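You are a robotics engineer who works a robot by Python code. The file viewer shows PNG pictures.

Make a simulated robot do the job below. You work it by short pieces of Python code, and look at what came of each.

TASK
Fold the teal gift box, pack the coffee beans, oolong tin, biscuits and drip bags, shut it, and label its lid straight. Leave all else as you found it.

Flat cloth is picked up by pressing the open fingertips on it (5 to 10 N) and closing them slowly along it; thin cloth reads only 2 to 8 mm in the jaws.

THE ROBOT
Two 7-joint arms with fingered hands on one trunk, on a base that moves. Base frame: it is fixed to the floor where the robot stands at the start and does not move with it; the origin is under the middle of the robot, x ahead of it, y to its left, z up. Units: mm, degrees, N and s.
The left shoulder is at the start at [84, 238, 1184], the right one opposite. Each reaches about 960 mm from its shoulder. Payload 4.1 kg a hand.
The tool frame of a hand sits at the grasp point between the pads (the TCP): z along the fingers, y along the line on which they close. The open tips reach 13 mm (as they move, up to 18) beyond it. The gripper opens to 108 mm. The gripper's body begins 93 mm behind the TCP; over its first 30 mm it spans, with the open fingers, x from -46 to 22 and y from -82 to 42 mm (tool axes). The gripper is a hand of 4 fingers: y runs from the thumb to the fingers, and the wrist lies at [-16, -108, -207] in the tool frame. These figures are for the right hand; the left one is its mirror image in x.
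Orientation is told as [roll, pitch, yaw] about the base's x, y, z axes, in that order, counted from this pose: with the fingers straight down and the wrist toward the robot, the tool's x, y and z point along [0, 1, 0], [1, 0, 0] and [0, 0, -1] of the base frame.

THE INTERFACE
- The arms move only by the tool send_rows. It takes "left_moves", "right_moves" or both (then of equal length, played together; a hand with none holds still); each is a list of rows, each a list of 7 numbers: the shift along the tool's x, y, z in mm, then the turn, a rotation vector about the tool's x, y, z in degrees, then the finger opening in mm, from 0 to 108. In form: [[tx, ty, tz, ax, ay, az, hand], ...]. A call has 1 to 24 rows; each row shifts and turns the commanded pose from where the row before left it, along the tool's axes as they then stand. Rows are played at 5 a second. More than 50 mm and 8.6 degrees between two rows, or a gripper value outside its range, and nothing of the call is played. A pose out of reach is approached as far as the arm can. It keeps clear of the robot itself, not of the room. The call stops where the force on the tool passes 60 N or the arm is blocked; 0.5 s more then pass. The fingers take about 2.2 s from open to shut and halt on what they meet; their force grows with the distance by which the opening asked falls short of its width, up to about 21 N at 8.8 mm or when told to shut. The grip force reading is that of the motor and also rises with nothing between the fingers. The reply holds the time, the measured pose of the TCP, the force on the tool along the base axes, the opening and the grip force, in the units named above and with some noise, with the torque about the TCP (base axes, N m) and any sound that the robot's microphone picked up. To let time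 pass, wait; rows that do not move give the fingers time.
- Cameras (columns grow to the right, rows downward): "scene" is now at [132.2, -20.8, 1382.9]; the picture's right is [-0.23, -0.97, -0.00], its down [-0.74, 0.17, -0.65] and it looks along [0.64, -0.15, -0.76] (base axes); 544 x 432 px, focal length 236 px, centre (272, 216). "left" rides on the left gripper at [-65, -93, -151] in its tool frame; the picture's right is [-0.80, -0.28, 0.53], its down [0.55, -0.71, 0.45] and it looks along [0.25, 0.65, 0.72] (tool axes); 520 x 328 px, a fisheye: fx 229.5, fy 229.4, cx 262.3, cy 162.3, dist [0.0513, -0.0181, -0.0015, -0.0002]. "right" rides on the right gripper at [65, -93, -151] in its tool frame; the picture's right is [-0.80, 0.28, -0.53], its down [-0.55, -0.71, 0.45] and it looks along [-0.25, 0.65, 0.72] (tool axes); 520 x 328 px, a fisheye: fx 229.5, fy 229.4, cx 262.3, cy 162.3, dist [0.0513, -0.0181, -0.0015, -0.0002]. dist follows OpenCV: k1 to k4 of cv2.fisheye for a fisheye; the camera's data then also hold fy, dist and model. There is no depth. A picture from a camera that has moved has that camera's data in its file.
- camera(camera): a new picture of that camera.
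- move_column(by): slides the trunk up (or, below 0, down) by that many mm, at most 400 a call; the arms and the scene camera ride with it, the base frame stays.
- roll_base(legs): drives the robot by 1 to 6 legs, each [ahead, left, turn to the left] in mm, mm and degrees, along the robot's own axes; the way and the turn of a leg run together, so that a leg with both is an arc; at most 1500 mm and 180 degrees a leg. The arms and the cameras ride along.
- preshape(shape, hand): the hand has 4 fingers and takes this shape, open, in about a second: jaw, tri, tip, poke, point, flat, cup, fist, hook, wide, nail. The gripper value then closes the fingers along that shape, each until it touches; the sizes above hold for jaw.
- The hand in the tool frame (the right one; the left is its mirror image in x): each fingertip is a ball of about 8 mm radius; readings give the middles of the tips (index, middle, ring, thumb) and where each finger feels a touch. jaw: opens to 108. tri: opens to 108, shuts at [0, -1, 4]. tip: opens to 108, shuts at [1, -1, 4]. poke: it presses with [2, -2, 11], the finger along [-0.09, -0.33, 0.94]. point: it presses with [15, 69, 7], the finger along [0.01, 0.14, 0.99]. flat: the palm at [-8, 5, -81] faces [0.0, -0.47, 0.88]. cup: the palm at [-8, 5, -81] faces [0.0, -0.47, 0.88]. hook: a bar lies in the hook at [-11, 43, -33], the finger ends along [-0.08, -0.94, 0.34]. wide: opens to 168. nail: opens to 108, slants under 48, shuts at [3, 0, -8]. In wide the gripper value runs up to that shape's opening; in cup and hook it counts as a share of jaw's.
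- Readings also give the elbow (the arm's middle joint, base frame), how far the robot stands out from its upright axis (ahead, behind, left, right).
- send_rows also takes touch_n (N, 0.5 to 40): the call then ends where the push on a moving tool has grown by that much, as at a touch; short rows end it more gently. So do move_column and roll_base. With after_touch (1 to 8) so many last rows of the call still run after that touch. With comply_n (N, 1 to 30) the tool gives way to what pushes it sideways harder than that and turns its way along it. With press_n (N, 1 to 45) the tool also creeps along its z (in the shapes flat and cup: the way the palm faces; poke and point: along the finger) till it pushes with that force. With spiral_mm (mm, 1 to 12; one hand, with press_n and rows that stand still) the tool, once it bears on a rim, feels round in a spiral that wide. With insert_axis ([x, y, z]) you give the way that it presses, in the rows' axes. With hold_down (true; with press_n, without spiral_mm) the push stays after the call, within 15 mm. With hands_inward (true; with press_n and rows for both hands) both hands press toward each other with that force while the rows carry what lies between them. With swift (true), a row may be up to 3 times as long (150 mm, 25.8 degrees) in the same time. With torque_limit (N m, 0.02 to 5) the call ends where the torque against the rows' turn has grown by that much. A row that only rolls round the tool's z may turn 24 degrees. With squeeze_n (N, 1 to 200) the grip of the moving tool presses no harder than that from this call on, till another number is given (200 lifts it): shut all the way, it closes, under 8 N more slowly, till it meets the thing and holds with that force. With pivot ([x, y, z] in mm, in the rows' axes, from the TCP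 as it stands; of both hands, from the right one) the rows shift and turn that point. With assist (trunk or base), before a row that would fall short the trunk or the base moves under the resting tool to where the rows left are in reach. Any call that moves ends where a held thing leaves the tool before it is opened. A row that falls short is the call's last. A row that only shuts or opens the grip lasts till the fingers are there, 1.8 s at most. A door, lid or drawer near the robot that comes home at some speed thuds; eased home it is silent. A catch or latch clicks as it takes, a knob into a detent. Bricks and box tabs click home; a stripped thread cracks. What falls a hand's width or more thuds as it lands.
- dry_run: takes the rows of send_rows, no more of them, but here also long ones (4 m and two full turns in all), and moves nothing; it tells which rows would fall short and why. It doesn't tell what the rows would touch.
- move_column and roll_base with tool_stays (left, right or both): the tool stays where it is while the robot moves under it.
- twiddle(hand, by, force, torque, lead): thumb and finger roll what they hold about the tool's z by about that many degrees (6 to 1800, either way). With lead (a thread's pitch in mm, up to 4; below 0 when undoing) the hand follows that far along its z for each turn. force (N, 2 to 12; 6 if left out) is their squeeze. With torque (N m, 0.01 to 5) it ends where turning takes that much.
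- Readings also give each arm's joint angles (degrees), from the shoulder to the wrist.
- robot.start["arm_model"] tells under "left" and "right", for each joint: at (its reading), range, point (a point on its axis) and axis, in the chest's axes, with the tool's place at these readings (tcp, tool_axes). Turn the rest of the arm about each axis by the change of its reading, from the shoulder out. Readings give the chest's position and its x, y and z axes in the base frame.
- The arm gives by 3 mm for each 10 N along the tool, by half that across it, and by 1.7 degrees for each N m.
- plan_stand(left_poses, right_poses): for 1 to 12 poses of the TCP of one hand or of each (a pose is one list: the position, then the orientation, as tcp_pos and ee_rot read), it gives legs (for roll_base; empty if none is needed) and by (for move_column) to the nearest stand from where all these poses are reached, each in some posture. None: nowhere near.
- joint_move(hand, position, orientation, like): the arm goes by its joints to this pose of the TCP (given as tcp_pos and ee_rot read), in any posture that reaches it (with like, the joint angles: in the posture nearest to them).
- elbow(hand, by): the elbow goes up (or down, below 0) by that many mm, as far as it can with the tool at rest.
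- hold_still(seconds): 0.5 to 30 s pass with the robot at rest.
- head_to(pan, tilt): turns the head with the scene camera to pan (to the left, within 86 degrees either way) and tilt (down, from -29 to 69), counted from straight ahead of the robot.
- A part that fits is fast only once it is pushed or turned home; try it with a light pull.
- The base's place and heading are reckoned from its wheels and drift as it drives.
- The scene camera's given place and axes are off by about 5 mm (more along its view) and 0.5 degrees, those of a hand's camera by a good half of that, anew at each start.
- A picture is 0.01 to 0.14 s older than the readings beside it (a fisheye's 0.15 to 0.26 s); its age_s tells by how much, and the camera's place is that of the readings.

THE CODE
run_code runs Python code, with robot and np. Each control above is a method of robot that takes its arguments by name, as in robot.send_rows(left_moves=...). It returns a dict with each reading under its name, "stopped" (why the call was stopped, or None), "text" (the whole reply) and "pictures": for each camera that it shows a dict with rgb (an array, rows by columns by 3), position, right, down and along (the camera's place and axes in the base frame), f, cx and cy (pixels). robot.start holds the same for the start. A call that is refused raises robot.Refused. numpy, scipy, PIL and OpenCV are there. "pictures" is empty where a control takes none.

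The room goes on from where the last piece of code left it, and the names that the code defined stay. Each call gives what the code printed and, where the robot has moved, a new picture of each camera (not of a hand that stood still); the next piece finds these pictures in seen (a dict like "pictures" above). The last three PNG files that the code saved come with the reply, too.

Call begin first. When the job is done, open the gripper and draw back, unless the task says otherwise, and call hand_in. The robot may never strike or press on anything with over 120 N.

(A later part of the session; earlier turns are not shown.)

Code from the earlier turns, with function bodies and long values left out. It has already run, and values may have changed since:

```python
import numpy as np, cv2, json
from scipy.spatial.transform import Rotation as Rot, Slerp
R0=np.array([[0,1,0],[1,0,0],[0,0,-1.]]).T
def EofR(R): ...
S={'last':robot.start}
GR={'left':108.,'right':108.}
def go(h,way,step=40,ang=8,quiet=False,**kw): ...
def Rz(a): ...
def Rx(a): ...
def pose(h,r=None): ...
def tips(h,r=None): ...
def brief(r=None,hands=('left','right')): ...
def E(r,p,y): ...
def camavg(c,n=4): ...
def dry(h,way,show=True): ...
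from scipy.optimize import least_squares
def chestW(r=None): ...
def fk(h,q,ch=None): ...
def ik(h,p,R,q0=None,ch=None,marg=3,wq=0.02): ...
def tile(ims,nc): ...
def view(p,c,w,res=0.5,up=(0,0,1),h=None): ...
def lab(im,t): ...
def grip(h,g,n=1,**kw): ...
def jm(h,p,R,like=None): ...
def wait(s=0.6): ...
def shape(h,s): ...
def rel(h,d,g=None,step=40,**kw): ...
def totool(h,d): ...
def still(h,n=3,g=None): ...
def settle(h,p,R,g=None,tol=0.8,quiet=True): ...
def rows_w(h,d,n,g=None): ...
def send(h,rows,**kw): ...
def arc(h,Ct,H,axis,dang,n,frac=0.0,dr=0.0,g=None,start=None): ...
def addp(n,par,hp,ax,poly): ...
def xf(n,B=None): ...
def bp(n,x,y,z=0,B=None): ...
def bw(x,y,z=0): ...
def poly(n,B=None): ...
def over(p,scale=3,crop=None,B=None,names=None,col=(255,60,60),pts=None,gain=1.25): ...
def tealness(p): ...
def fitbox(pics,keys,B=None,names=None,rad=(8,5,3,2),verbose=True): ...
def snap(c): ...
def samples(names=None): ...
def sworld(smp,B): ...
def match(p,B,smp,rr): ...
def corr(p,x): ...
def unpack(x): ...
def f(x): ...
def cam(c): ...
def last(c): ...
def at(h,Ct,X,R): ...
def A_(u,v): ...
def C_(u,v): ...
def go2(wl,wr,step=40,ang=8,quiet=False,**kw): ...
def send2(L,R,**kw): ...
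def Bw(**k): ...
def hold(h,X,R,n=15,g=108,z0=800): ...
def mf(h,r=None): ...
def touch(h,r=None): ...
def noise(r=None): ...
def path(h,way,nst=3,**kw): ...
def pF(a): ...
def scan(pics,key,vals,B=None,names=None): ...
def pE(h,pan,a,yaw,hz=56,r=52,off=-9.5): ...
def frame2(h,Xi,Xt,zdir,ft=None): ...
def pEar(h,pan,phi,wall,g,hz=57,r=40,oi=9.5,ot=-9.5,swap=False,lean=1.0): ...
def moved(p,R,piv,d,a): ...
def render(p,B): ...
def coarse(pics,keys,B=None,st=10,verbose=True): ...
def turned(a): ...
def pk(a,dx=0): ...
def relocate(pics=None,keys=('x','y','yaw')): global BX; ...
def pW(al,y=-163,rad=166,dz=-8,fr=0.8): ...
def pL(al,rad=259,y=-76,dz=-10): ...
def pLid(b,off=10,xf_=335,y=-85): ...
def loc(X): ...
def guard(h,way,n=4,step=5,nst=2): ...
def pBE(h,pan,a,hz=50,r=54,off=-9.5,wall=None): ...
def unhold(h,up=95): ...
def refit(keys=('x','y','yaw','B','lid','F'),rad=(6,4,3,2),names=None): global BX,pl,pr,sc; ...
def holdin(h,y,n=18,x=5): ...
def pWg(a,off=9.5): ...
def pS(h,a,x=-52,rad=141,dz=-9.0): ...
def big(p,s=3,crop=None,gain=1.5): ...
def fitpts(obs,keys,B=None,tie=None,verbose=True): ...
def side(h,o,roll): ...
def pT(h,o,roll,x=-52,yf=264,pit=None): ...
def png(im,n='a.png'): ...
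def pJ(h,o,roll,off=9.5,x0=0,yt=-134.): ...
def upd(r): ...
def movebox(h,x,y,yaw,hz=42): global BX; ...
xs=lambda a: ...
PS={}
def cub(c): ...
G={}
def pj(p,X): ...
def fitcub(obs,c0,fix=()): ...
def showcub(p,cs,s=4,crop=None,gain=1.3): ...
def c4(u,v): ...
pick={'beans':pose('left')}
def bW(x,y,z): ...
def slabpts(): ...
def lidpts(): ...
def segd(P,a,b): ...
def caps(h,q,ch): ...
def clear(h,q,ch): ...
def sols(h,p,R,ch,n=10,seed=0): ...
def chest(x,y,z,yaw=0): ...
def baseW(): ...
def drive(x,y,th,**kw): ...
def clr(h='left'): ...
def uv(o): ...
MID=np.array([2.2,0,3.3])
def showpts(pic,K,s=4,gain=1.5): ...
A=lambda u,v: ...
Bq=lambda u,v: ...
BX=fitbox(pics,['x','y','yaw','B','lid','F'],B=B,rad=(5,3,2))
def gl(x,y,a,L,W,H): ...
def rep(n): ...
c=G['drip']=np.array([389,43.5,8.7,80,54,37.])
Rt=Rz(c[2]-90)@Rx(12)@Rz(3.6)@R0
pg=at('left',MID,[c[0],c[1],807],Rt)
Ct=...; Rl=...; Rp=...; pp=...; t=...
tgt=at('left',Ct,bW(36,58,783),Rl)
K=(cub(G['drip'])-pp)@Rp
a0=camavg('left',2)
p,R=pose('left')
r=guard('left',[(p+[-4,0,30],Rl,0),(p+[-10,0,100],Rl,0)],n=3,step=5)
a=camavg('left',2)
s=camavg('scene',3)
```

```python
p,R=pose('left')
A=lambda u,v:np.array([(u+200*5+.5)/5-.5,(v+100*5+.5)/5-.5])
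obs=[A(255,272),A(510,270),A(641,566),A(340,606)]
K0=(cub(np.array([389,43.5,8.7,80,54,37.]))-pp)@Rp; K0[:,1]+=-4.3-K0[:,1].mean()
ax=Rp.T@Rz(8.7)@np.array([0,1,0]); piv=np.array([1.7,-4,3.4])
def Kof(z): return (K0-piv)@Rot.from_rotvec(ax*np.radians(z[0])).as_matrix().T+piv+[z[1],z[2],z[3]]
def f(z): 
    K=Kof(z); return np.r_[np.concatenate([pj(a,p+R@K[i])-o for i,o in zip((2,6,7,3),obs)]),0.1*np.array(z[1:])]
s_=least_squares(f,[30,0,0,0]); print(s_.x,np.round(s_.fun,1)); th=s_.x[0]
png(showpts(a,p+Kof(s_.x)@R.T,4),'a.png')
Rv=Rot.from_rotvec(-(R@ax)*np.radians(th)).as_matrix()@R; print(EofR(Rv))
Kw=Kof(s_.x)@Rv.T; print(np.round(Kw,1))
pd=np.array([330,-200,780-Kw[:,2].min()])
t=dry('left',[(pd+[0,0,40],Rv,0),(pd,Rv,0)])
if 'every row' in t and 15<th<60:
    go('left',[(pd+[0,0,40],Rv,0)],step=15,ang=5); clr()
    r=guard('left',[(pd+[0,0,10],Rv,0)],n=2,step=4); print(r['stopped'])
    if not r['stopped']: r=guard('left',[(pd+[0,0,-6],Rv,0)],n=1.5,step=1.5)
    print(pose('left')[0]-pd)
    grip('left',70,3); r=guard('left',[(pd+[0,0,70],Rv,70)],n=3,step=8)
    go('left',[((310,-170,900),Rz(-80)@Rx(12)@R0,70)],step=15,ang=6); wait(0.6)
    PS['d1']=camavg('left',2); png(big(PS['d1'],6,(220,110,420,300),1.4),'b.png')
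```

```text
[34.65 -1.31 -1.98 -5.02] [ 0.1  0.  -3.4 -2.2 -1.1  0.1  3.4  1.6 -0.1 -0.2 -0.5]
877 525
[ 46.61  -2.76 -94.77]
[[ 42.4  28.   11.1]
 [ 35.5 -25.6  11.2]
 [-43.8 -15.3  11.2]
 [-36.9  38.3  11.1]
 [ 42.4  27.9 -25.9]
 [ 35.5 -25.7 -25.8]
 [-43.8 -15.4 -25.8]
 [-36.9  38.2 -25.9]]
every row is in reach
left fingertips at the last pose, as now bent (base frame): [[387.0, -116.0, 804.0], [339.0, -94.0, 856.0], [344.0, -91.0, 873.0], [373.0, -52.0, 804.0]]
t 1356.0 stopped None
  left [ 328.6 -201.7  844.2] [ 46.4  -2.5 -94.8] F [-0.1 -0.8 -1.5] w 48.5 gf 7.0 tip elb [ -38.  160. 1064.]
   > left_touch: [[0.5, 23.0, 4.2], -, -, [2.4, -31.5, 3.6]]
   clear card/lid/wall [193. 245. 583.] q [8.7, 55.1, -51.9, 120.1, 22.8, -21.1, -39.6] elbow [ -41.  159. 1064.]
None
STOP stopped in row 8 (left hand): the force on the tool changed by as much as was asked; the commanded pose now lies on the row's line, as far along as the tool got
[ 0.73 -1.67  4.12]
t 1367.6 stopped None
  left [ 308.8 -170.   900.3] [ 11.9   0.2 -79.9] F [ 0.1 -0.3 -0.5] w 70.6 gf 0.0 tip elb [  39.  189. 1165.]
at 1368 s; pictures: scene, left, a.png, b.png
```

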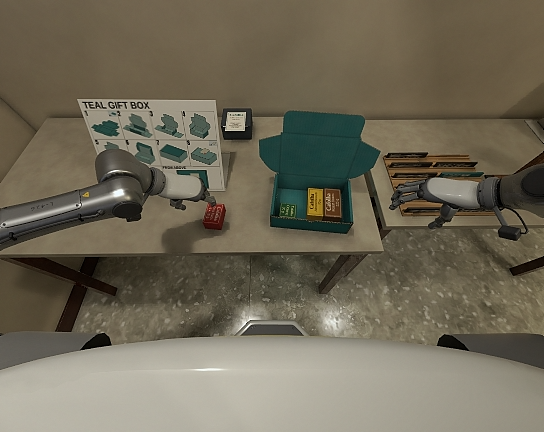

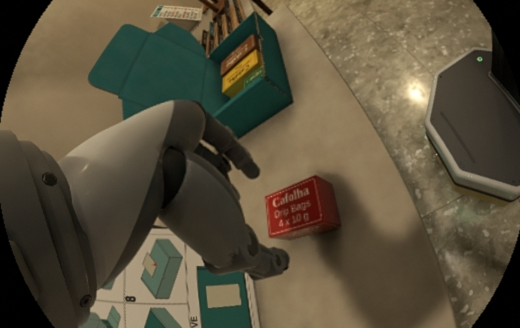

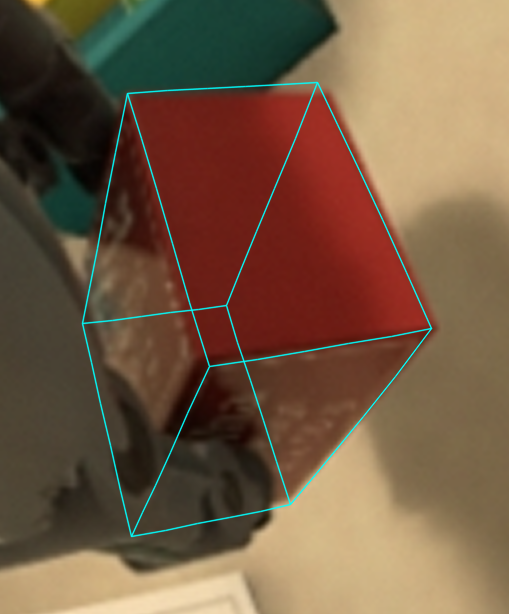

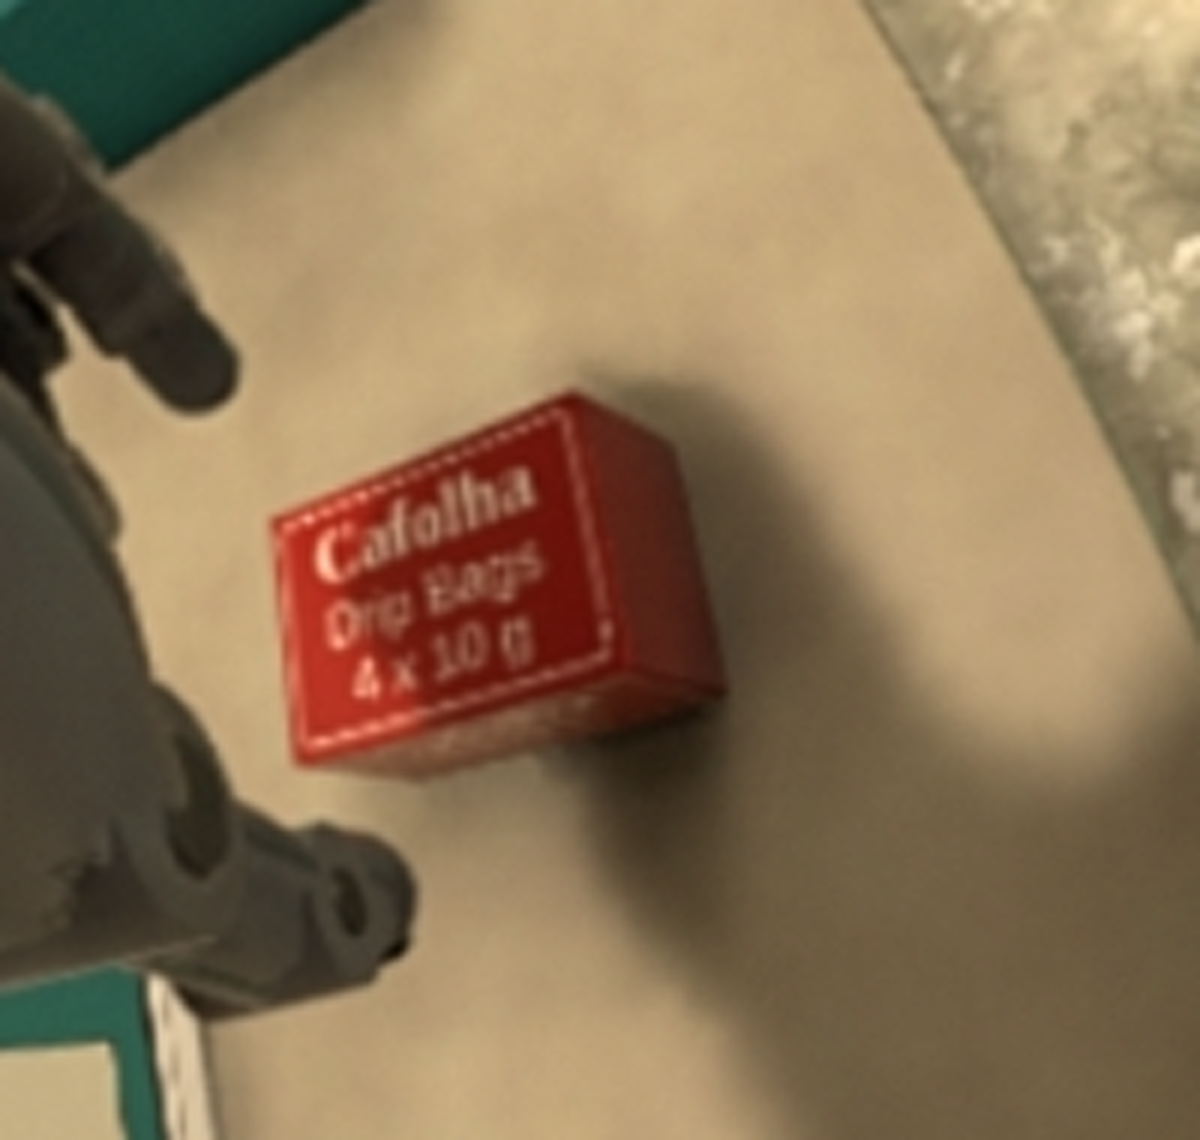

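```python
d1=PS['d1']; A=lambda u,v:(d1,u+220*6,v+110*6,6)
c=G['drip']=fitcub([A(578,390),A(268,518),A(294,768),A(622,670),A(728,692),A(680,445),A(412,782)],[330,-198,-8,80,54,37])
shape('left','tri'); grip('left',70,2); wait(0.8)
p,R=pose('left'); T=(tips('left')-p)@R; print(T)
Rt=Rz(c[2]-90)@Rx(10)@R0
xm=((T[0,0]+T[1,0])/2+T[3,0])/2
pg=at('left',[xm,0,3.5],[c[0],c[1],780+c[5]-10],Rt)
settle('left',pg+[0,0,45],Rt,70)
r=guard('left',[(pg,Rt,70)],n=2.5,step=5); print(r['stopped'])
if not r['stopped']:
    r=grip('left',0,3,squeeze_n=8); brief(hands=('left',)); pick['drip']=pose('left')
    r=path('left',[(pg+[0,0,40],Rt,0)],step=8); print(mf('left'),touch('left'))
    pp,Rp=pick['drip']; Ct=Rp.T@(np.array([c[0],c[1],780])-pp); print(Ct)
    Rl=Rz(BX['yaw']-c[2])@Rp
    tgt=at('left',Ct,bW(37,58,783),Rl); print(tgt)
    way=[((320,-230,930),Rp,0),((330,-440,930),Rl,0)]
    go('left',way,step=25,ang=5,quiet=True)
    r=path('left',[(tgt+[0,0,80],Rl,0)],step=8,touch_n=3); settle('left',tgt+[0,0,80],Rl,0); clr()
    a=camavg('left',3); p,R=pose('left'); K=(cub(c)-pp)@Rp
    png(showpts(a,p+K@R.T,5),'a.png'); png(showcub(a,[G['tin']],6),'b.png'); png(over(a,3),'c.png')
```

```text
[ 332.  -193.7   -7.7   77.4   53.7   41.5] rms 0.46 [2, 1, 0, 3, 7, 6, 4]
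[[ -9.3  43.    4.2]
 [  9.6  42.    4. ]
 [ 27.4  -7.9 -58.9]
 [  5.  -42.    3.5]]
None
t 1377.9 stopped None
  left [ 327.4 -194.   813.3] [  9.8   0.  -97.6] F [-0.4  0.3  1.1] w 49.2 gf 7.8 tri elb [  90.  147. 1132.]
   > left_touch: [[-8.7, 25.2, 4.0], [10.3, 25.2, 4.9], -, [3.1, -28.4, 3.0]]
[-0.1 -0.3 -0.3] left_touch: [[-9.2, 26.3, 3.6], [9.0, 26.2, 3.6], -, [2.8, -29.8, 2.6]]
[-1.24 -0.85 33.58]
[ 402.41 -463.88  816.3 ]
   clear card/lid/wall [185.  40. 431.] q [54.8, 26.5, -64.8, 95.9, 67.1, -54.6, -27.1] elbow [ 223.  -55. 1116.]
973 659
at 1390 s; pictures: scene, left, a.png, b.png, c.png
```

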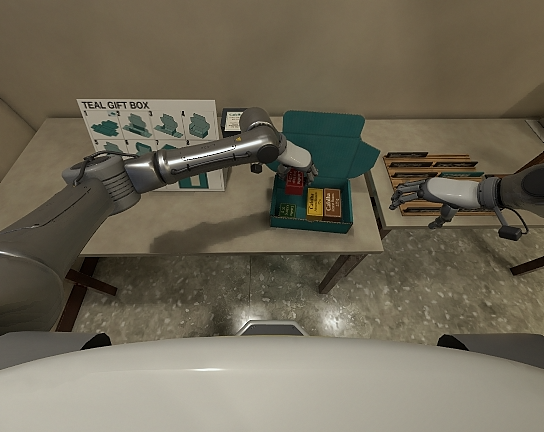

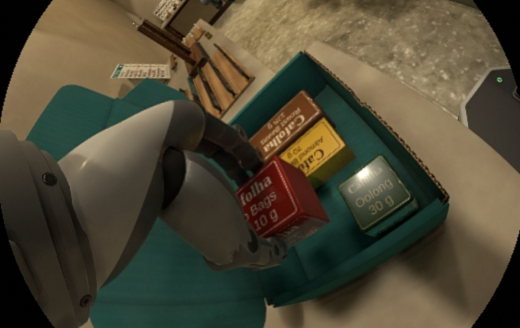

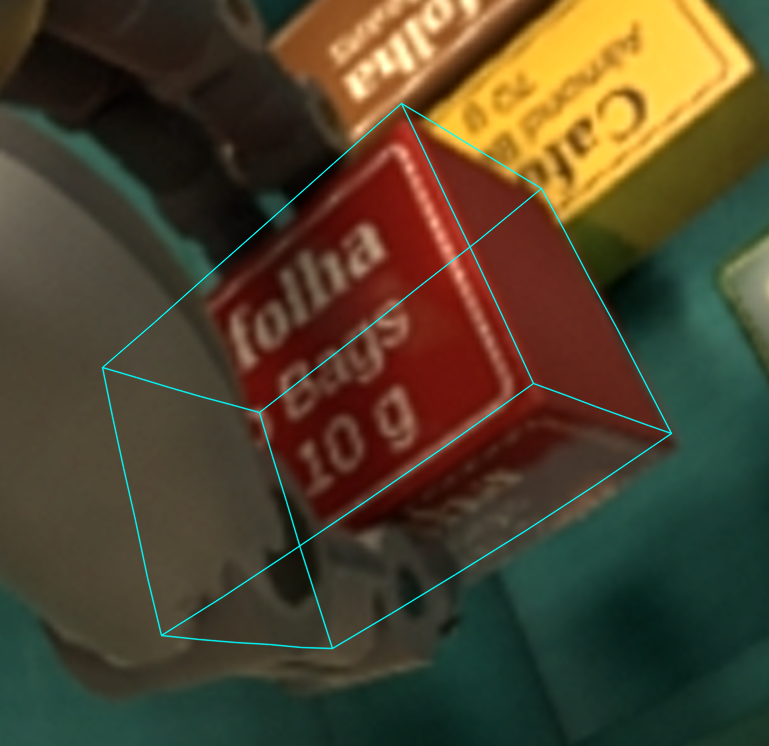

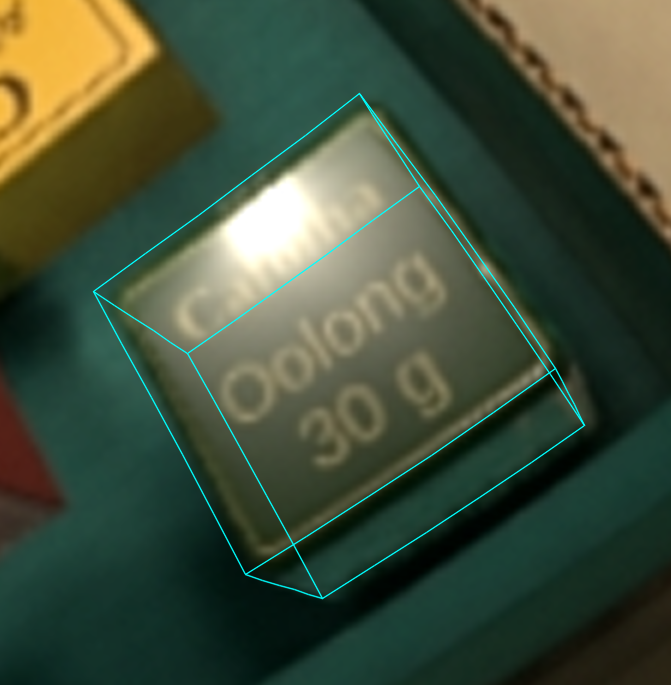

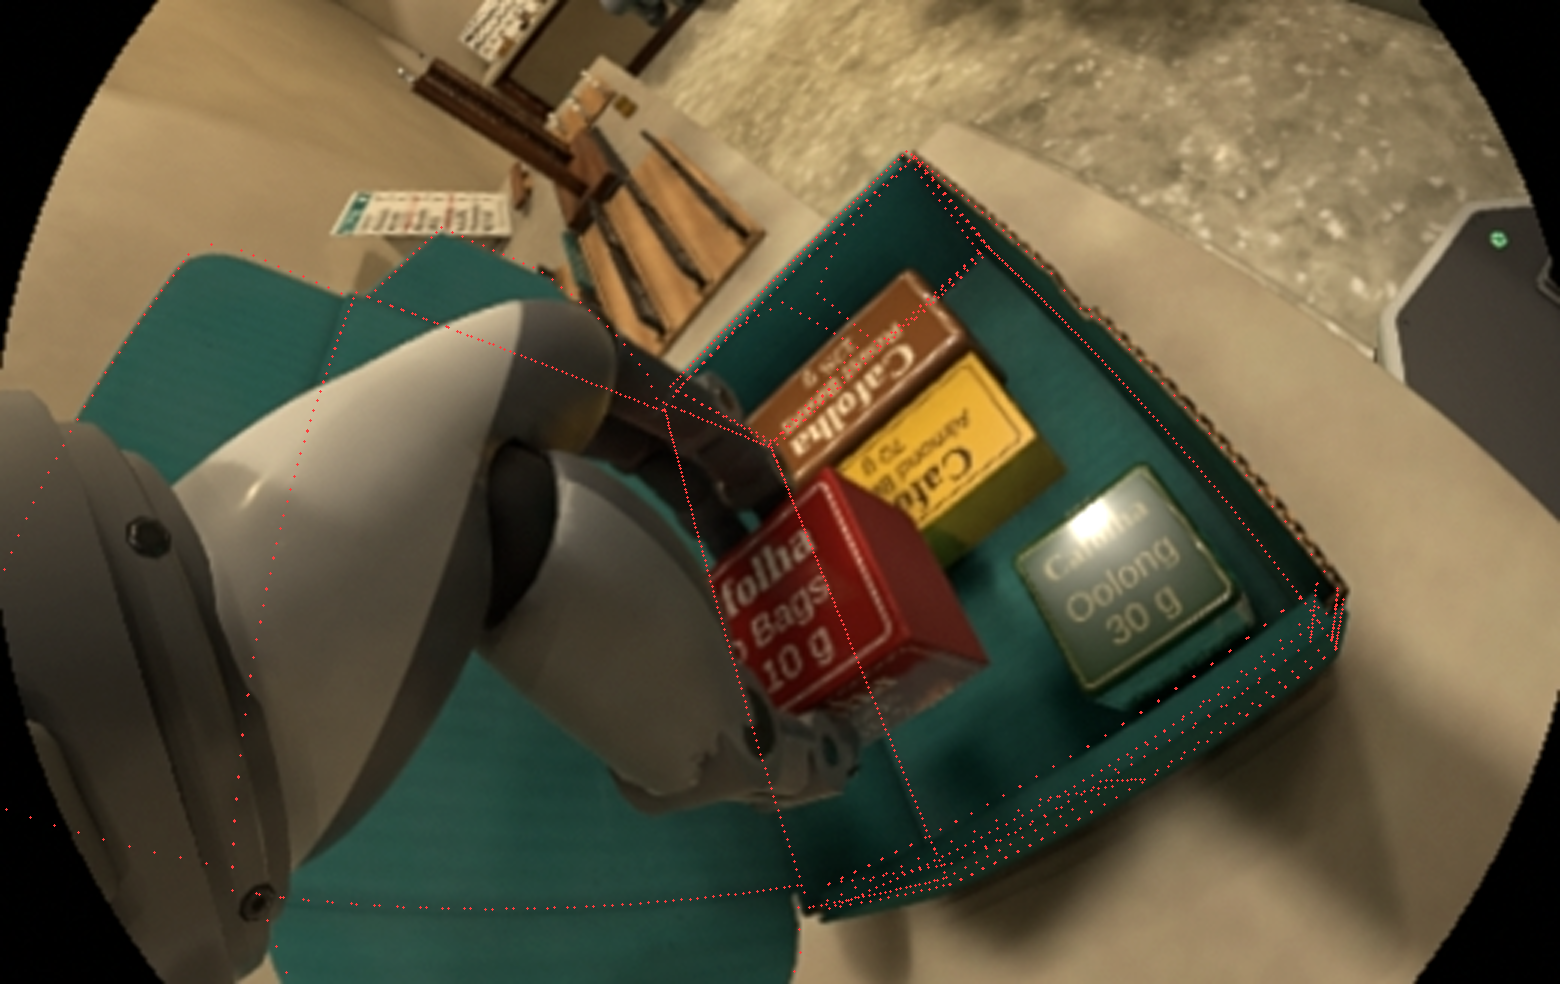

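```python
Ct[1]=-2.2; tgt=at('left',Ct,bW(37,58,783),Rl)
r=guard('left',[(tgt+[0,0,52],Rl,0)],n=2,step=3); settle('left',tgt+[0,0,50],Rl,0); print(pose('left')[0]-tgt)
r=guard('left',[(tgt+[0,0,8],Rl,0)],n=2,step=2); print(r['stopped'],pose('left')[0]-tgt,mf('left'),touch('left')); clr()
if not r['stopped']:
    r=guard('left',[(tgt+[0,0,-4],Rl,0)],n=1.5,step=1.5); print(pose('left')[0]-tgt,mf('left'))
    r=grip('left',58,3); print(touch('left'))
    r=guard('left',[(tgt+[0,0,80],Rl,58)],n=3,step=6); print(r['stopped'])
    go('left',[(bW(-50,90,940),Rl,58)],step=15,quiet=True); wait(0.5)
    G['drip']=gl(37,58,0,78,54,40); G['tin']=gl(-38,73,-2,54,54,44)
    a=camavg('left',2); png(showcub(a,[G[k] for k in('tin','beans','bisc','drip')],4),'b.png')
    s=camavg('scene',2); png(showcub(s,[G[k] for k in('tin','beans','bisc','drip')],8,(250,140,380,250)),'c.png')
```

```text
[ 1.09  1.78 49.7 ]
None [-1.49 -1.47  6.3 ] [ 0.1  0.1 -0.4] left_touch: [[-9.1, 26.1, 4.4], [10.1, 25.7, 4.2], -, [3.4, -28.3, 3.9]]
   clear card/lid/wall [160.  33. 434.] q [50.5, 22.8, -67.6, 88.2, 65.1, -49.0, -32.8] elbow [ 205.  -72. 1082.]
STOP stopped in row 6 (left hand): the force on the tool changed by as much as was asked; the commanded pose now lies on the row's line, as far along as the tool got
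[-2.05 -0.01  2.1 ] [ 0.1 -0.   0.9]
left_touch: [-, [8.8, 50.1, 2.5], -, -]
None
at 1409 s; pictures: scene, left, b.png, c.png
```

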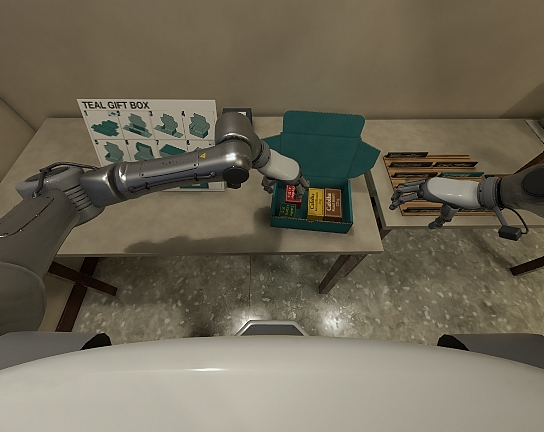

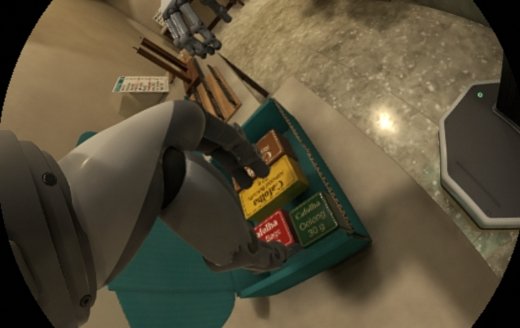

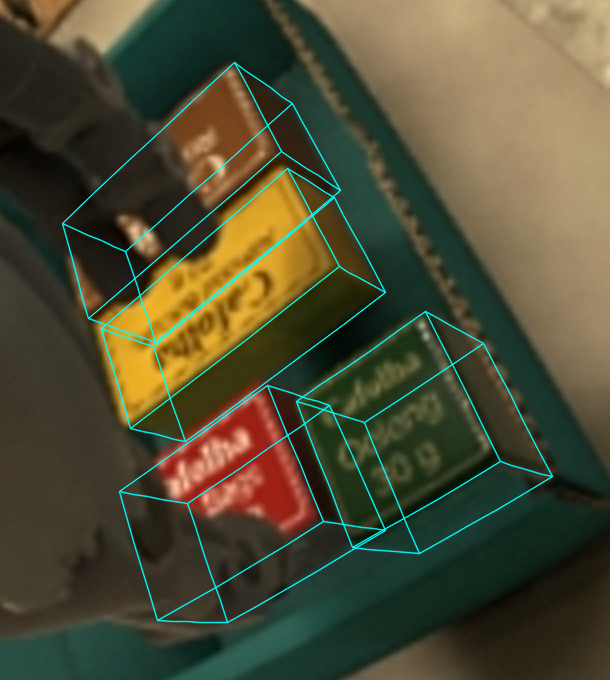

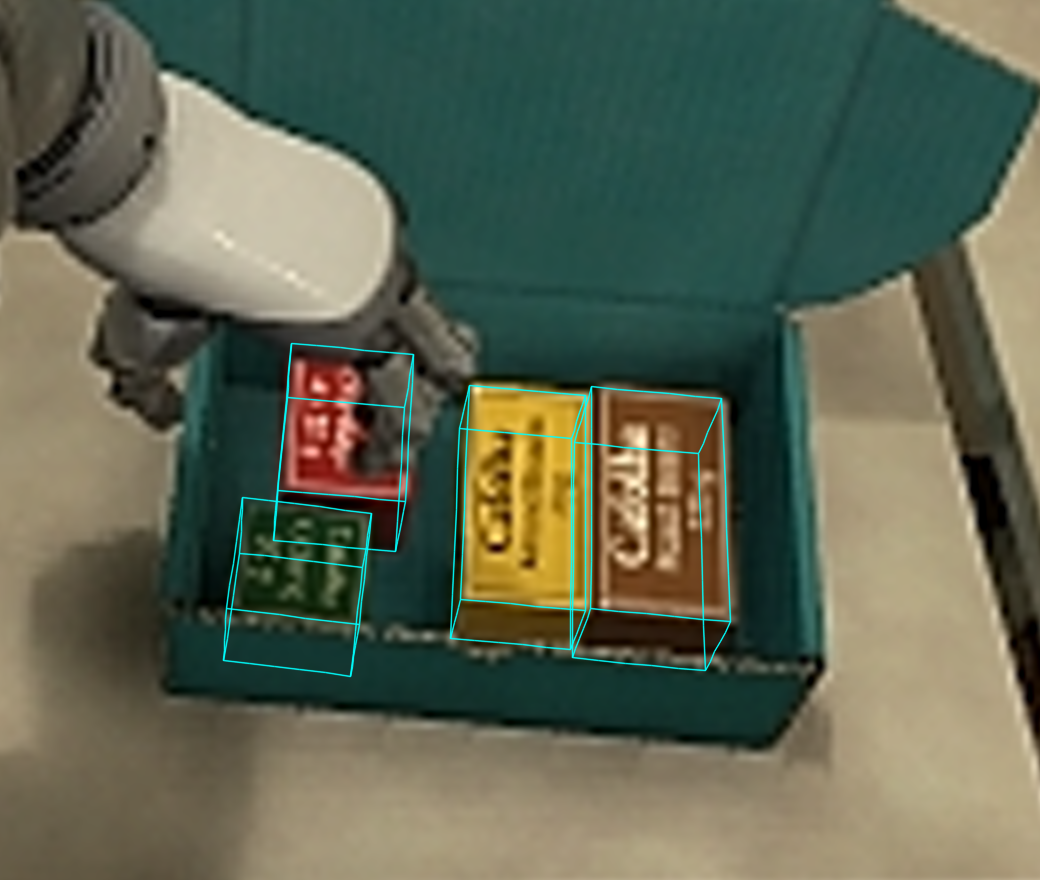

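```python
go('left',[((250,-330,1000),E(0,0,-60),58),((190,-150,1000),E(0,0,-45),80)],step=25,quiet=True); shape('left','jaw'); grip('left',80,1,squeeze_n=200)
go('right',[((170,-720,1010),Rz(40)@R0,88)],step=25,quiet=True)
drive(-235,-520,-2)
ch=chestW()
for h,pr,yw in (('right',[170,-800,1000],45),('left',[170,-240,1000],-45)):
    qa=np.array(S['last'][h+'_joint angles']); print(h,qa,pose(h)[0])
    q,e,a=ik(h,np.array(pr,float),E(0,0,yw),[19,45,-28,130,45,-75,21],ch); print(np.round(q),round(e,1),round(a,1))
    print([tuple(np.round(fk(h,qa+(q-qa)*t,ch)[0]).astype(int).tolist()) for t in np.linspace(0,1,7)])
```

```text
!! left hand out of reach, approached as far as the arm can: row 12 (row 12: joint 3, 4 at its end (1 is at the shoulder); short by 13.0 mm and 1.0 degrees)
None [-232.9 -517.3   -1.9]
right [ 13.6 108.4 -44.8 130.2 -84.9  18.  165.9] [ 129.56 -864.57 1010.2 ]
[   7.   23.   10.  141.   59. -112.  -12.] 24.2 4.8
[(128, -863, 1012), (232, -754, 1126), (314, -773, 1229), (357, -856, 1232), (344, -899, 1142), (280, -869, 1044), (191, -809, 991)]
left [ 100.1   74.7 -146.9  144.1  -15.3  -30.6  101.6] [ 173.05 -351.27  998.2 ]
[   4.   24.   15.  141.   62. -112.  -11.] 31.7 6.6
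[(171, -350, 1000), (219, -431, 1013), (249, -491, 1042), (273, -500, 1072), (289, -448, 1079), (273, -348, 1048), (197, -228, 988)]
at 1418 s; pictures: scene, right, left
```

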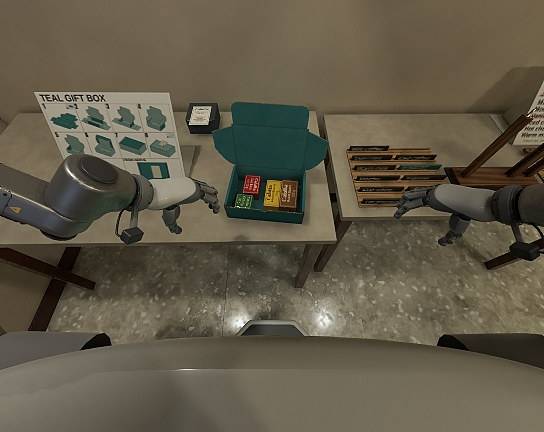

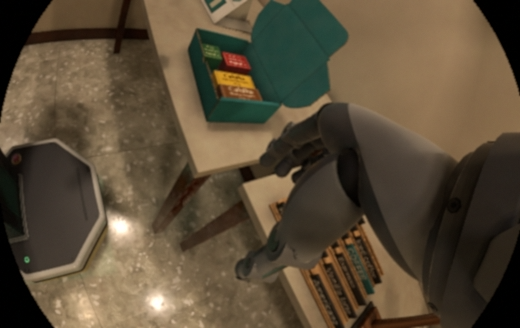

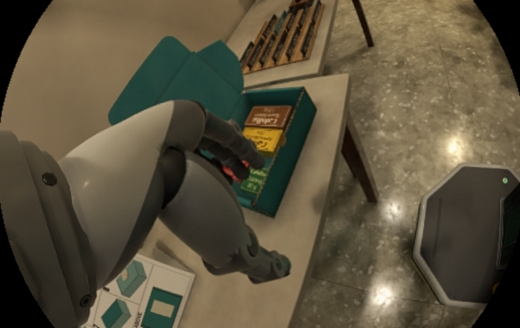

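```python
drive(-390,-518,-2)
ch=chestW()
for h,pr,yw in (('right',[110,-790,1010],45),('left',[110,-250,1010],-45)):
    qa=np.array(S['last'][h+'_joint angles'])
    q,e,a=ik(h,np.array(pr,float),E(0,0,yw),[19,45,-28,130,45,-75,21],ch); print(np.round(q),round(e,1),round(a,1))
    print([tuple(np.round(fk(h,qa+(q-qa)*t,ch)[0]).astype(int).tolist()) for t in np.linspace(0,1,7)])
    if e<2:
        try: jm(h,np.array(pr,float),E(0,0,yw),like=q)
        except robot.Refused as ex: print(ex)
drive(-285,-518,-2)
relocate(); brief()
pics=[camavg('right',2),camavg('left',2),camavg('scene',2)]
png(over(pics[0],2),'a.png'); png(over(pics[1],2),'b.png'); png(showcub(pics[2],[G[k] for k in('tin','beans','bisc','drip','disp')],6),'c.png')
```

```text
None [-394.5 -518.6   -1.8]
[ 18.  57. -19. 134.  62. -75.   8.] 0.0 0.0
[(-32, -865, 1013), (50, -785, 1092), (128, -778, 1164), (185, -817, 1181), (204, -849, 1136), (176, -838, 1064), (110, -790, 1010)]
t 1423.1 stopped None
  right [ 109.6 -790.4 1008.6] [-0.1  0.  45. ] F [-0.4  0.8 -0.7] w 90.3 gf 0.0 jaw elb [ -214. -1080.  1105.]
   q [18.0, 58.4, -19.9, 135.2, 62.0, -73.6, 9.6]
[ 12.  59. -14. 137.  62. -74.   9.] 0.0 0.0
[(10, -351, 1002), (52, -392, 1003), (87, -415, 1009), (114, -413, 1016), (131, -383, 1019), (132, -326, 1016), (110, -250, 1010)]
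t 1427.6 stopped None
  left [ 110.1 -250.8 1010.1] [  0.1   0.2 -44.8] F [-0.1 -0.2  0.3] w 78.9 gf 0.1 jaw elb [-215.   42. 1115.]
   q [11.1, 60.9, -14.3, 137.4, 61.8, -72.5, 10.3]
None [-283.4 -516.6   -2. ]
coarse {'x': 364.7, 'y': -517.9, 'yaw': -7.6}
{'x': 364.7, 'y': -518.1, 'yaw': -7.5} n 821 med 0.52
frame {'th': 18.580036435300542, 'o': array([ 3.88, -3.88,  0.  ])}
t 1429.5 stopped None
  left [ 213.4 -247.5 1010.3] [  0.    0.  -44.7] F [ 0.  -0.2  0.3] w 78.9 gf 0.1 jaw elb [-112.   46. 1115.]
  right [ 218.8 -788.1 1010.3] [ 0.1  0.3 45.3] F [ 0.5 -0.3 -0.8] w 90.3 gf 0.1 jaw elb [ -106. -1076.  1106.]
at 1429 s; pictures: scene, right, left, a.png, b.png, c.png
```

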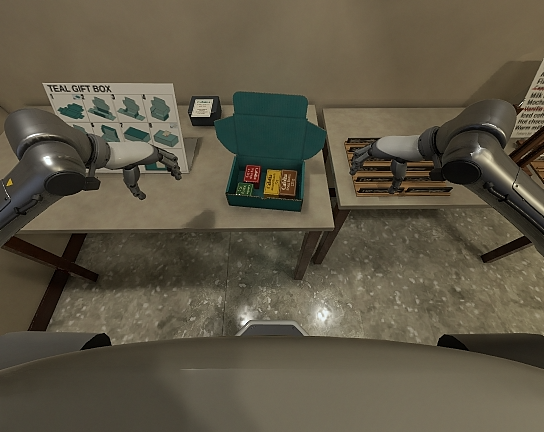

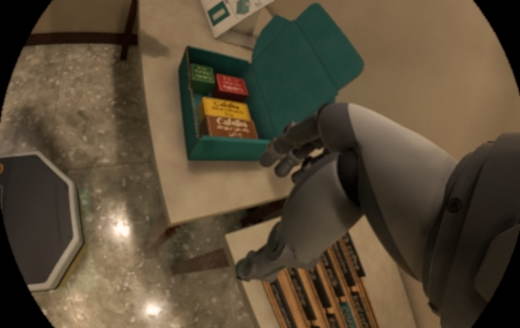

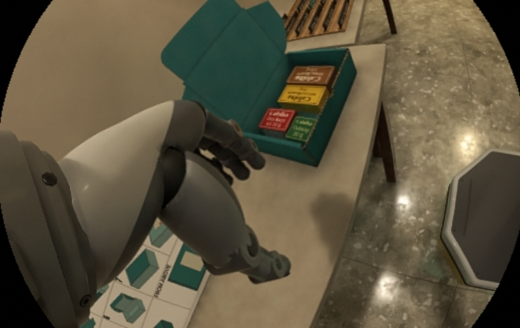

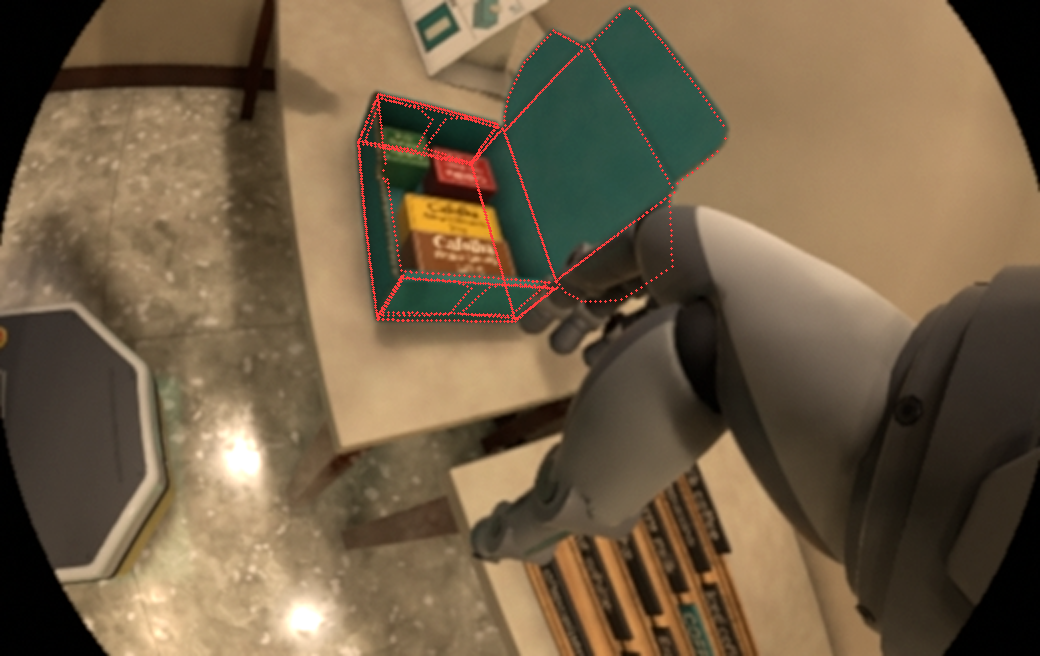

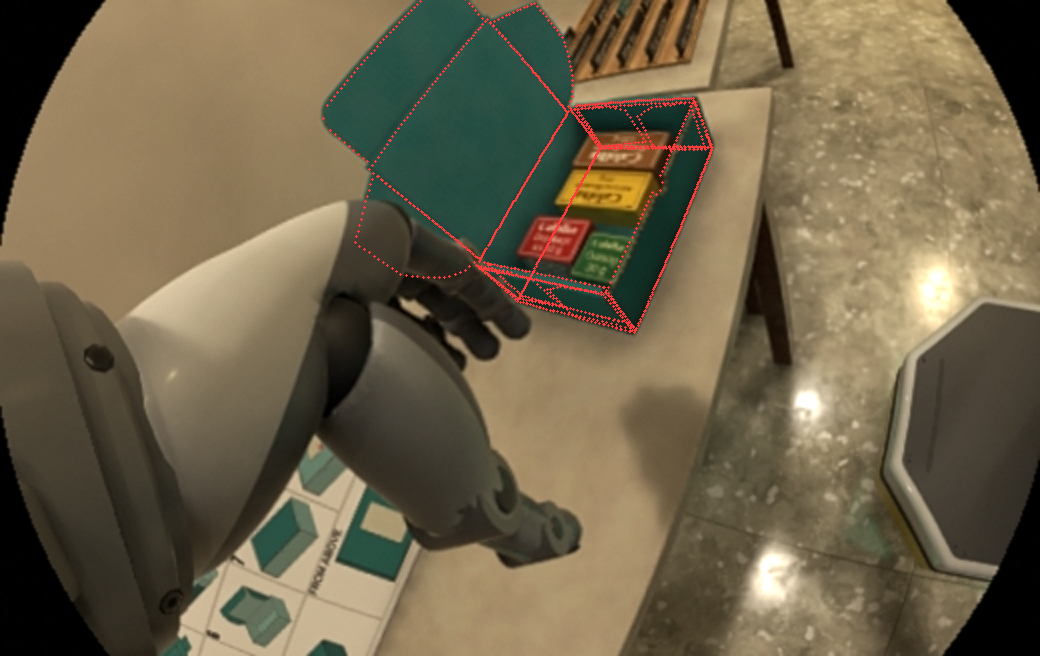

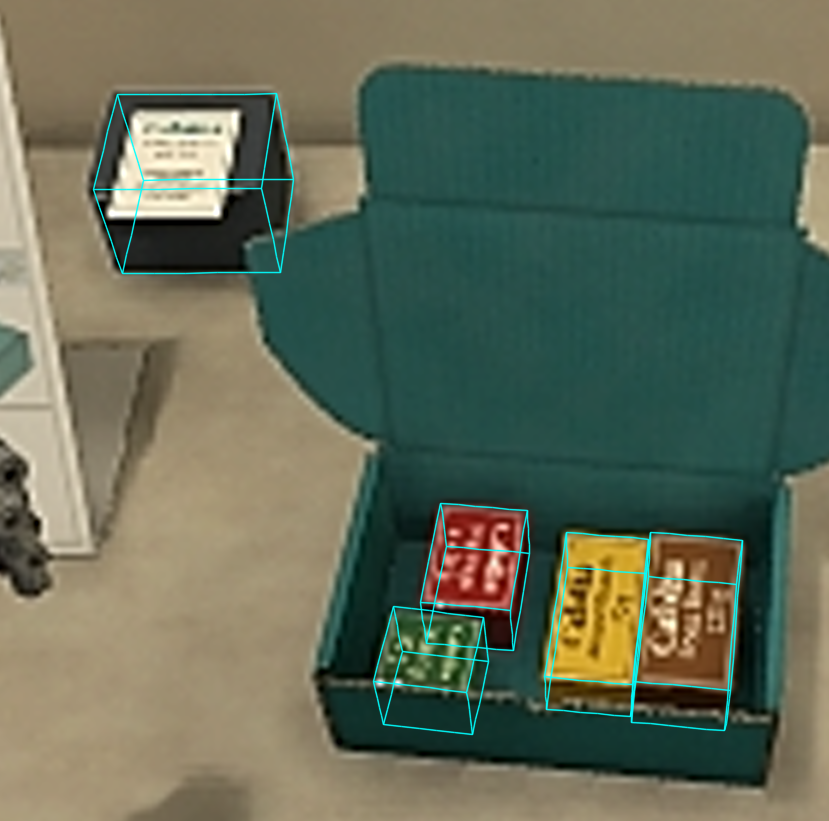

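```python
BX=fitbox(pics,['x','y','yaw','B','lid','F','wL','wR','tuck'],rad=(3,2))
def lax(B=None):
    R,t=xf('lid',B); return R[:,0],R[:,1],R[:,2]
ex,ey,ez=lax(); print(ex,ey,ez,bp('wL',262,169,-9.5,Bw(wL=0)),bp('wL',262,169,-9.5,Bw(wL=90)),bp('wR',262,-169,-9.5,Bw(wR=90)))
def Rclamp(B=None):
    ex,ey,ez=lax(B); return np.stack([ey,-ez,-ex],1)
def Rpush(s,dn=20,yaw=0,B=None):
    ex,ey,ez=lax(B); z=-s*ey; y=-ez; R=np.stack([np.cross(y,z),y,z],1)
    R=Rot.from_rotvec(-ez*np.radians(dn)*s).as_matrix()@R
    return Rot.from_rotvec(ex*np.radians(yaw)*s).as_matrix()@R
print(Rpush(1)[:,2],Rpush(-1)[:,2],Rpush(1,20,15)[:,2])
PTs={'left':np.array([-15,67,0.]),'right':np.array([15,67,0.])}
Rc=Rclamp(); 
wayR=[((300,-620,1120),E(0,0,10),50),(at('right',[0,0,4],bp('lid',405,74),Rc),Rc,50),(at('right',[0,0,4],bp('lid',303,74),Rc),Rc,50)]
dry('right',wayR)
Rq=Rpush(1,20,0)
def wp(s,b,d=55,fx=262,off=-9.5): return bp('wL' if s>0 else 'wR',fx,s*(114+d),off,Bw(**{'wL' if s>0 else 'wR':b}))
wayL=[(at('left',PTs['left'],wp(1,0,90,262,-16),Rq),Rq,80)]+[(at('left',PTs['left'],wp(1,b),Rq),Rq,80) for b in (0,45,90,135)]
dry('left',wayL); print([np.round(w[0]) for w in wayL])
for w in wayL: 
    q,e,a=ik('left',w[0],w[1]); print(np.round(q),round(e,1),np.round(clear('left',q,chestW())))
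```

```text
{'x': 363.1, 'y': -516.5, 'yaw': -7.3, 'B': 84.6, 'lid': -0.8, 'F': 85.9, 'wL': 1.3, 'wR': 9.4, 'tuck': -4.0} n 827 med 0.48
[ 0.11 -0.01  0.99] [0.13 0.99 0.  ] [-0.99  0.13  0.11] [ 492.82 -362.8   960.5 ] [ 423.42 -399.76  967.51] [ 391.95 -644.75  967.51]
[-0.16 -0.93 -0.34] [ 0.08  0.94 -0.34] [ 0.09 -0.93 -0.37]
every row is in reach
right fingertips at the last pose, as now bent (base frame): [[649.0, -266.0, 997.0], [651.0, -284.0, 998.0], [656.0, -303.0, 1001.0], [550.0, -301.0, 1010.0]]
every row is in reach
left fingertips at the last pose, as now bent (base frame): [[533.0, -292.0, 961.0], [530.0, -285.0, 943.0], [526.0, -276.0, 928.0], [438.0, -305.0, 959.0]]
[array([ 437., -315.,  953.]), array([ 426., -349.,  954.]), array([ 384., -353.,  958.]), array([ 356., -386.,  961.]), array([ 360., -429.,  960.])]
[ 29.  29.  -3.  75.  89. -63.  20.] 0.0 [ 74. 112. 415.]
[ 27.  28.  -6.  81.  86. -60.  25.] 0.0 [ 85.  88. 426.]
[ 21.  30.  -7.  92.  85. -58.  30.] 0.0 [124. 113. 468.]
[ 17.  29.  -9. 100.  79. -56.  36.] 0.0 [155. 117. 495.]
[ 19.  25. -12. 100.  73. -54.  40.] 0.0 [167.  99. 491.]
at 1429 s; pictures: scene
```

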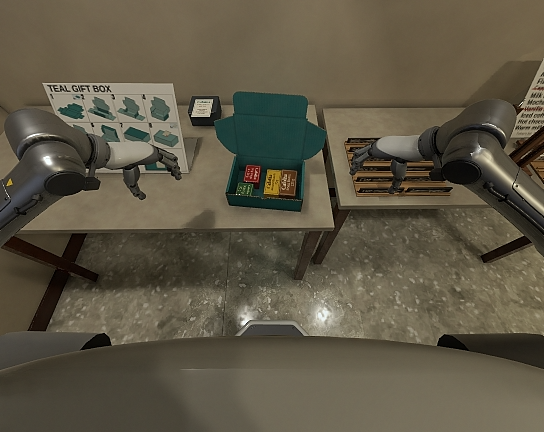

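```python
shape('left','point'); gL=GR['left']; print(gL)
go('left',[((320,-270,985),Rq,gL)],step=25,ang=7); clr(); p,R=pose('left'); print((tips('left')-p)@R)
go('right',wayR[:2],step=25,ang=6,quiet=True); settle('right',*wayR[1]); brief(hands=('right',)); print(S['last']['right_joint angles'])
a=camavg('right',2); b=camavg('left',2)
png(over(a,2),'a.png'); png(over(b,2),'b.png')
def lidloc(X,n='lid',B=None):
    R,t=xf(n,B); return np.round(R.T@(np.array(X)-t),1)
print([lidloc(t) for t in tips('right')])
```

```text
108.0
t 1434.0 stopped None
  left [ 323.5 -268.5  987.5] [-69.8   6.5  -7.4] F [-0.3  1.   0.1] w 103.5 gf 0.2 point elb [ -97.  -31. 1024.]
   clear card/lid/wall [194. 221. 533.] q [11.2, 42.0, -1.8, 101.8, 96.3, -58.5, 30.2] elbow [ -97.  -31. 1024.]
[[-15.   67.3  -0.2]
 [ 10.7  -6.2 -61.5]
 [ 26.2 -10.4 -67.9]
 [-11.5  34.1 -29. ]]
t 1440.9 stopped None
  right [ 487.1 -458.  1108.6] [-0.   6.4 -7.1] F [-0.2 -0.3 -0.4] w 49.8 gf 0.0 jaw elb [ 176. -711. 1239.]
[78.9, 10.1, -54.5, 65.7, 41.3, -90.4, 67.4]
[array([405.7,  82.9, -32.9]), array([406.2,  65.6, -33. ]), array([408.7,  46.7, -33.2]), array([406.9,  70.3,  33.6])]
at 1441 s; pictures: scene, right, left, a.png, b.png
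```

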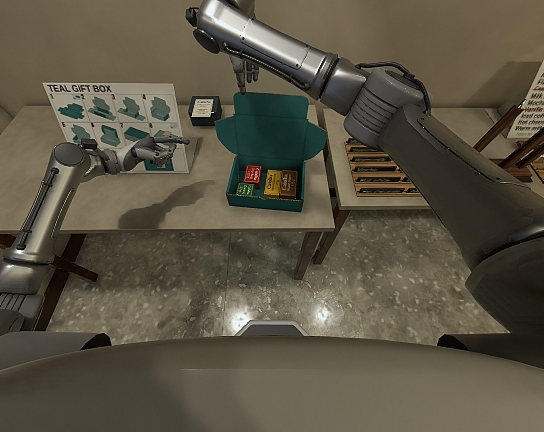

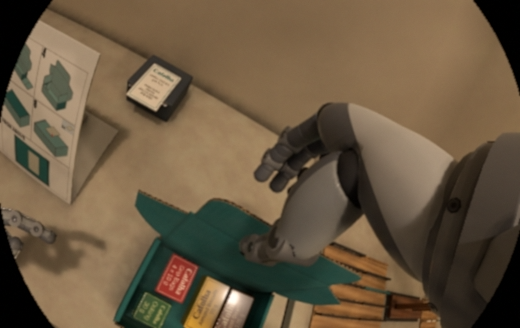

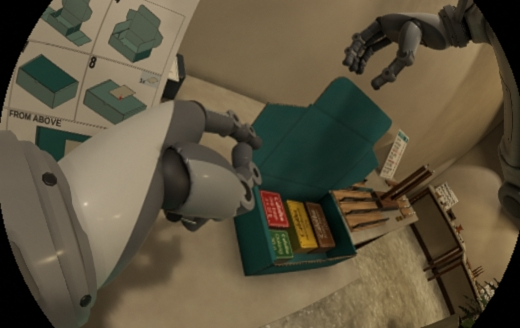

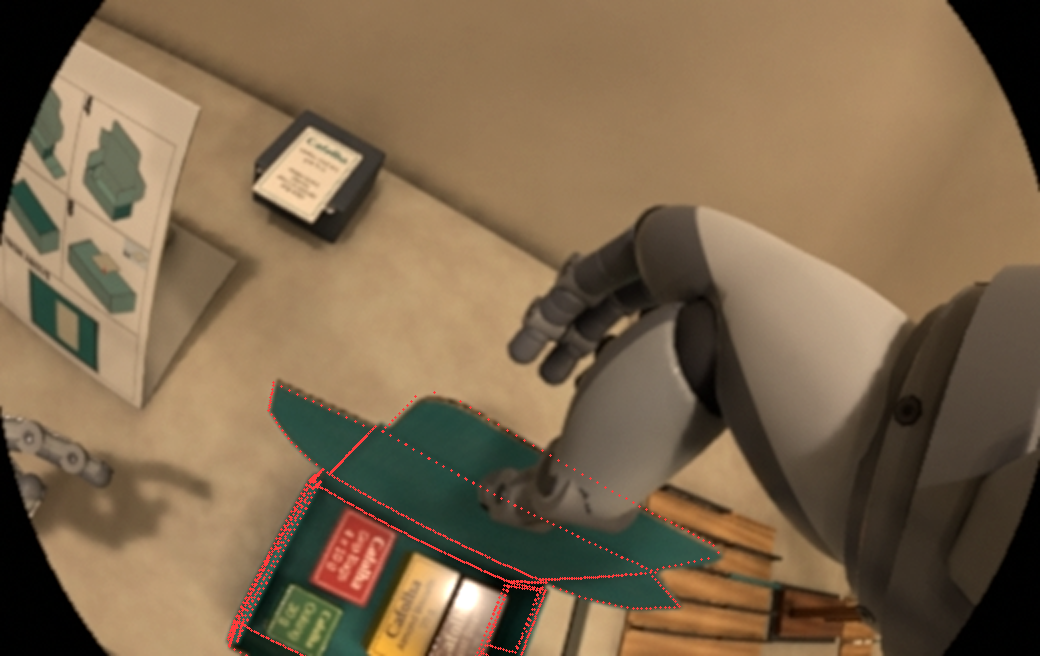

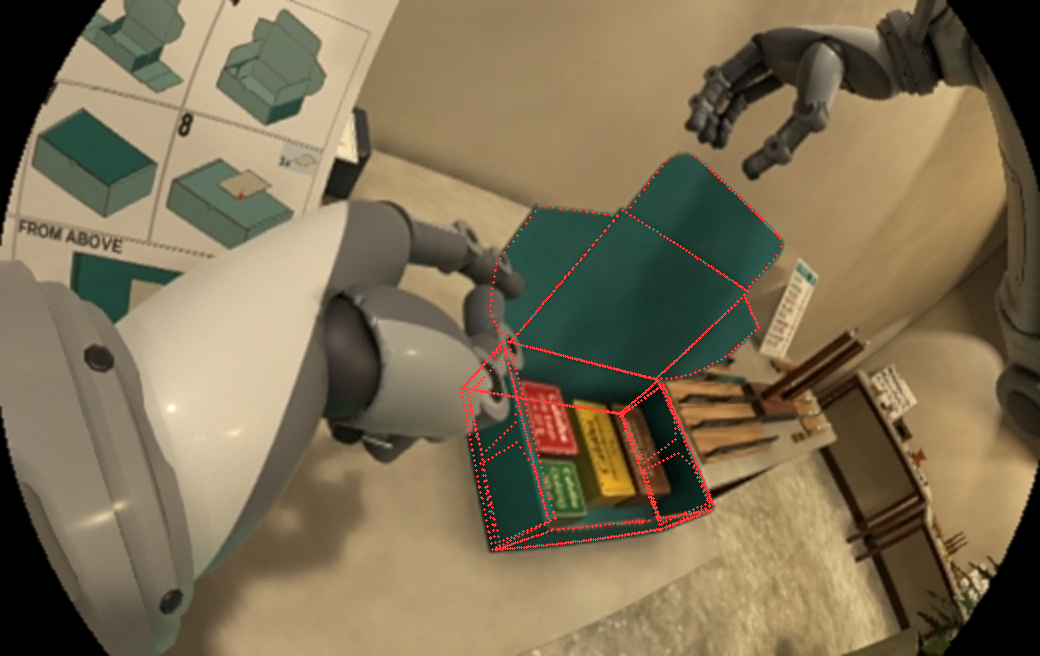

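```python
r=guard('right',wayR[2:],n=3,step=5); print(r['stopped'],[lidloc(t) for t in tips('right')])
if not r['stopped']:
    r=grip('right',0,3,squeeze_n=200); print(touch('right'),mf('right'),r['right_gripper_width'],[lidloc(t) for t in tips('right')])
    go('left',[(at('left',PTs['left'],wp(1,0,92,262,-16),Rq),Rq,gL)],step=15,quiet=True)
    settle('left',at('left',PTs['left'],wp(1,0,90,262,-14),Rq),Rq,gL)
    r=guard('left',[(at('left',PTs['left'],wp(1,0,55,262,-14),Rq),Rq,gL)],n=2.5,step=4); print(r['stopped'],lidloc(tips('left')[0]))
    def wang(s,h):
        X=lidloc(tips(h)[0]); u=s*X[1]-114; v=X[2]; r=np.hypot(u,v); return round(float(np.degrees(np.arctan2(v,u)+np.arcsin(9.5/r))),1),round(float(r),1)
    if not r['stopped']:
        for b in (3,8,15,25):
            r=path('left',[(at('left',PTs['left'],wp(1,b),Rq),Rq,gL)],step=3,nst=4)
            print(b,wang(1,'left'),mf('left'),mf('right'),S['last']['right_ft_torque'],S['last']['right_gripper_width'])
        a=camavg('right',1); png(over(a,3),'a.png')
```

```text
None [array([303.7,  81.1, -33.4]), array([304.2,  63.8, -33.5]), array([306.6,  44.9, -33.5]), array([304.5,  69. ,  33.1])]
right_touch: [[10.8, -3.1, 3.8], [-8.9, -2.2, 3.8], [-28.1, -3.2, 1.2], [1.1, -5.5, 2.9]] [ 0.2 -0.   0. ] 0.1 [array([303.3,  81.9,  -2. ]), array([303.3,  63. ,  -3.5]), array([307.8,  43.9,  -3.4]), array([305.1,  72.8,  10.8])]
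None [260.9 167.  -14.6]
3 (1.4, 56.2) [ 0.1 -0.   0.1] [ 0.4 -0.2  0.2] [0.03, 0.0, 0.0] 0.1
8 (6.8, 54.6) [ 0.5  0.3 -0.4] [0.1 0.  0. ] [0.06, -0.03, 0.11] 0.1
15 (14.2, 56.4) [ 1.2 -0.7 -0.4] [-0.8  0.8  0.3] [0.04, -0.04, 0.08] 0.1
25 (25.0, 56.9) [2.2 0.8 0. ] [-1.6 -0.2 -0.2] [0.01, -0.01, 0.1] 0.1
at 1465 s; pictures: scene, right, left, a.png
```

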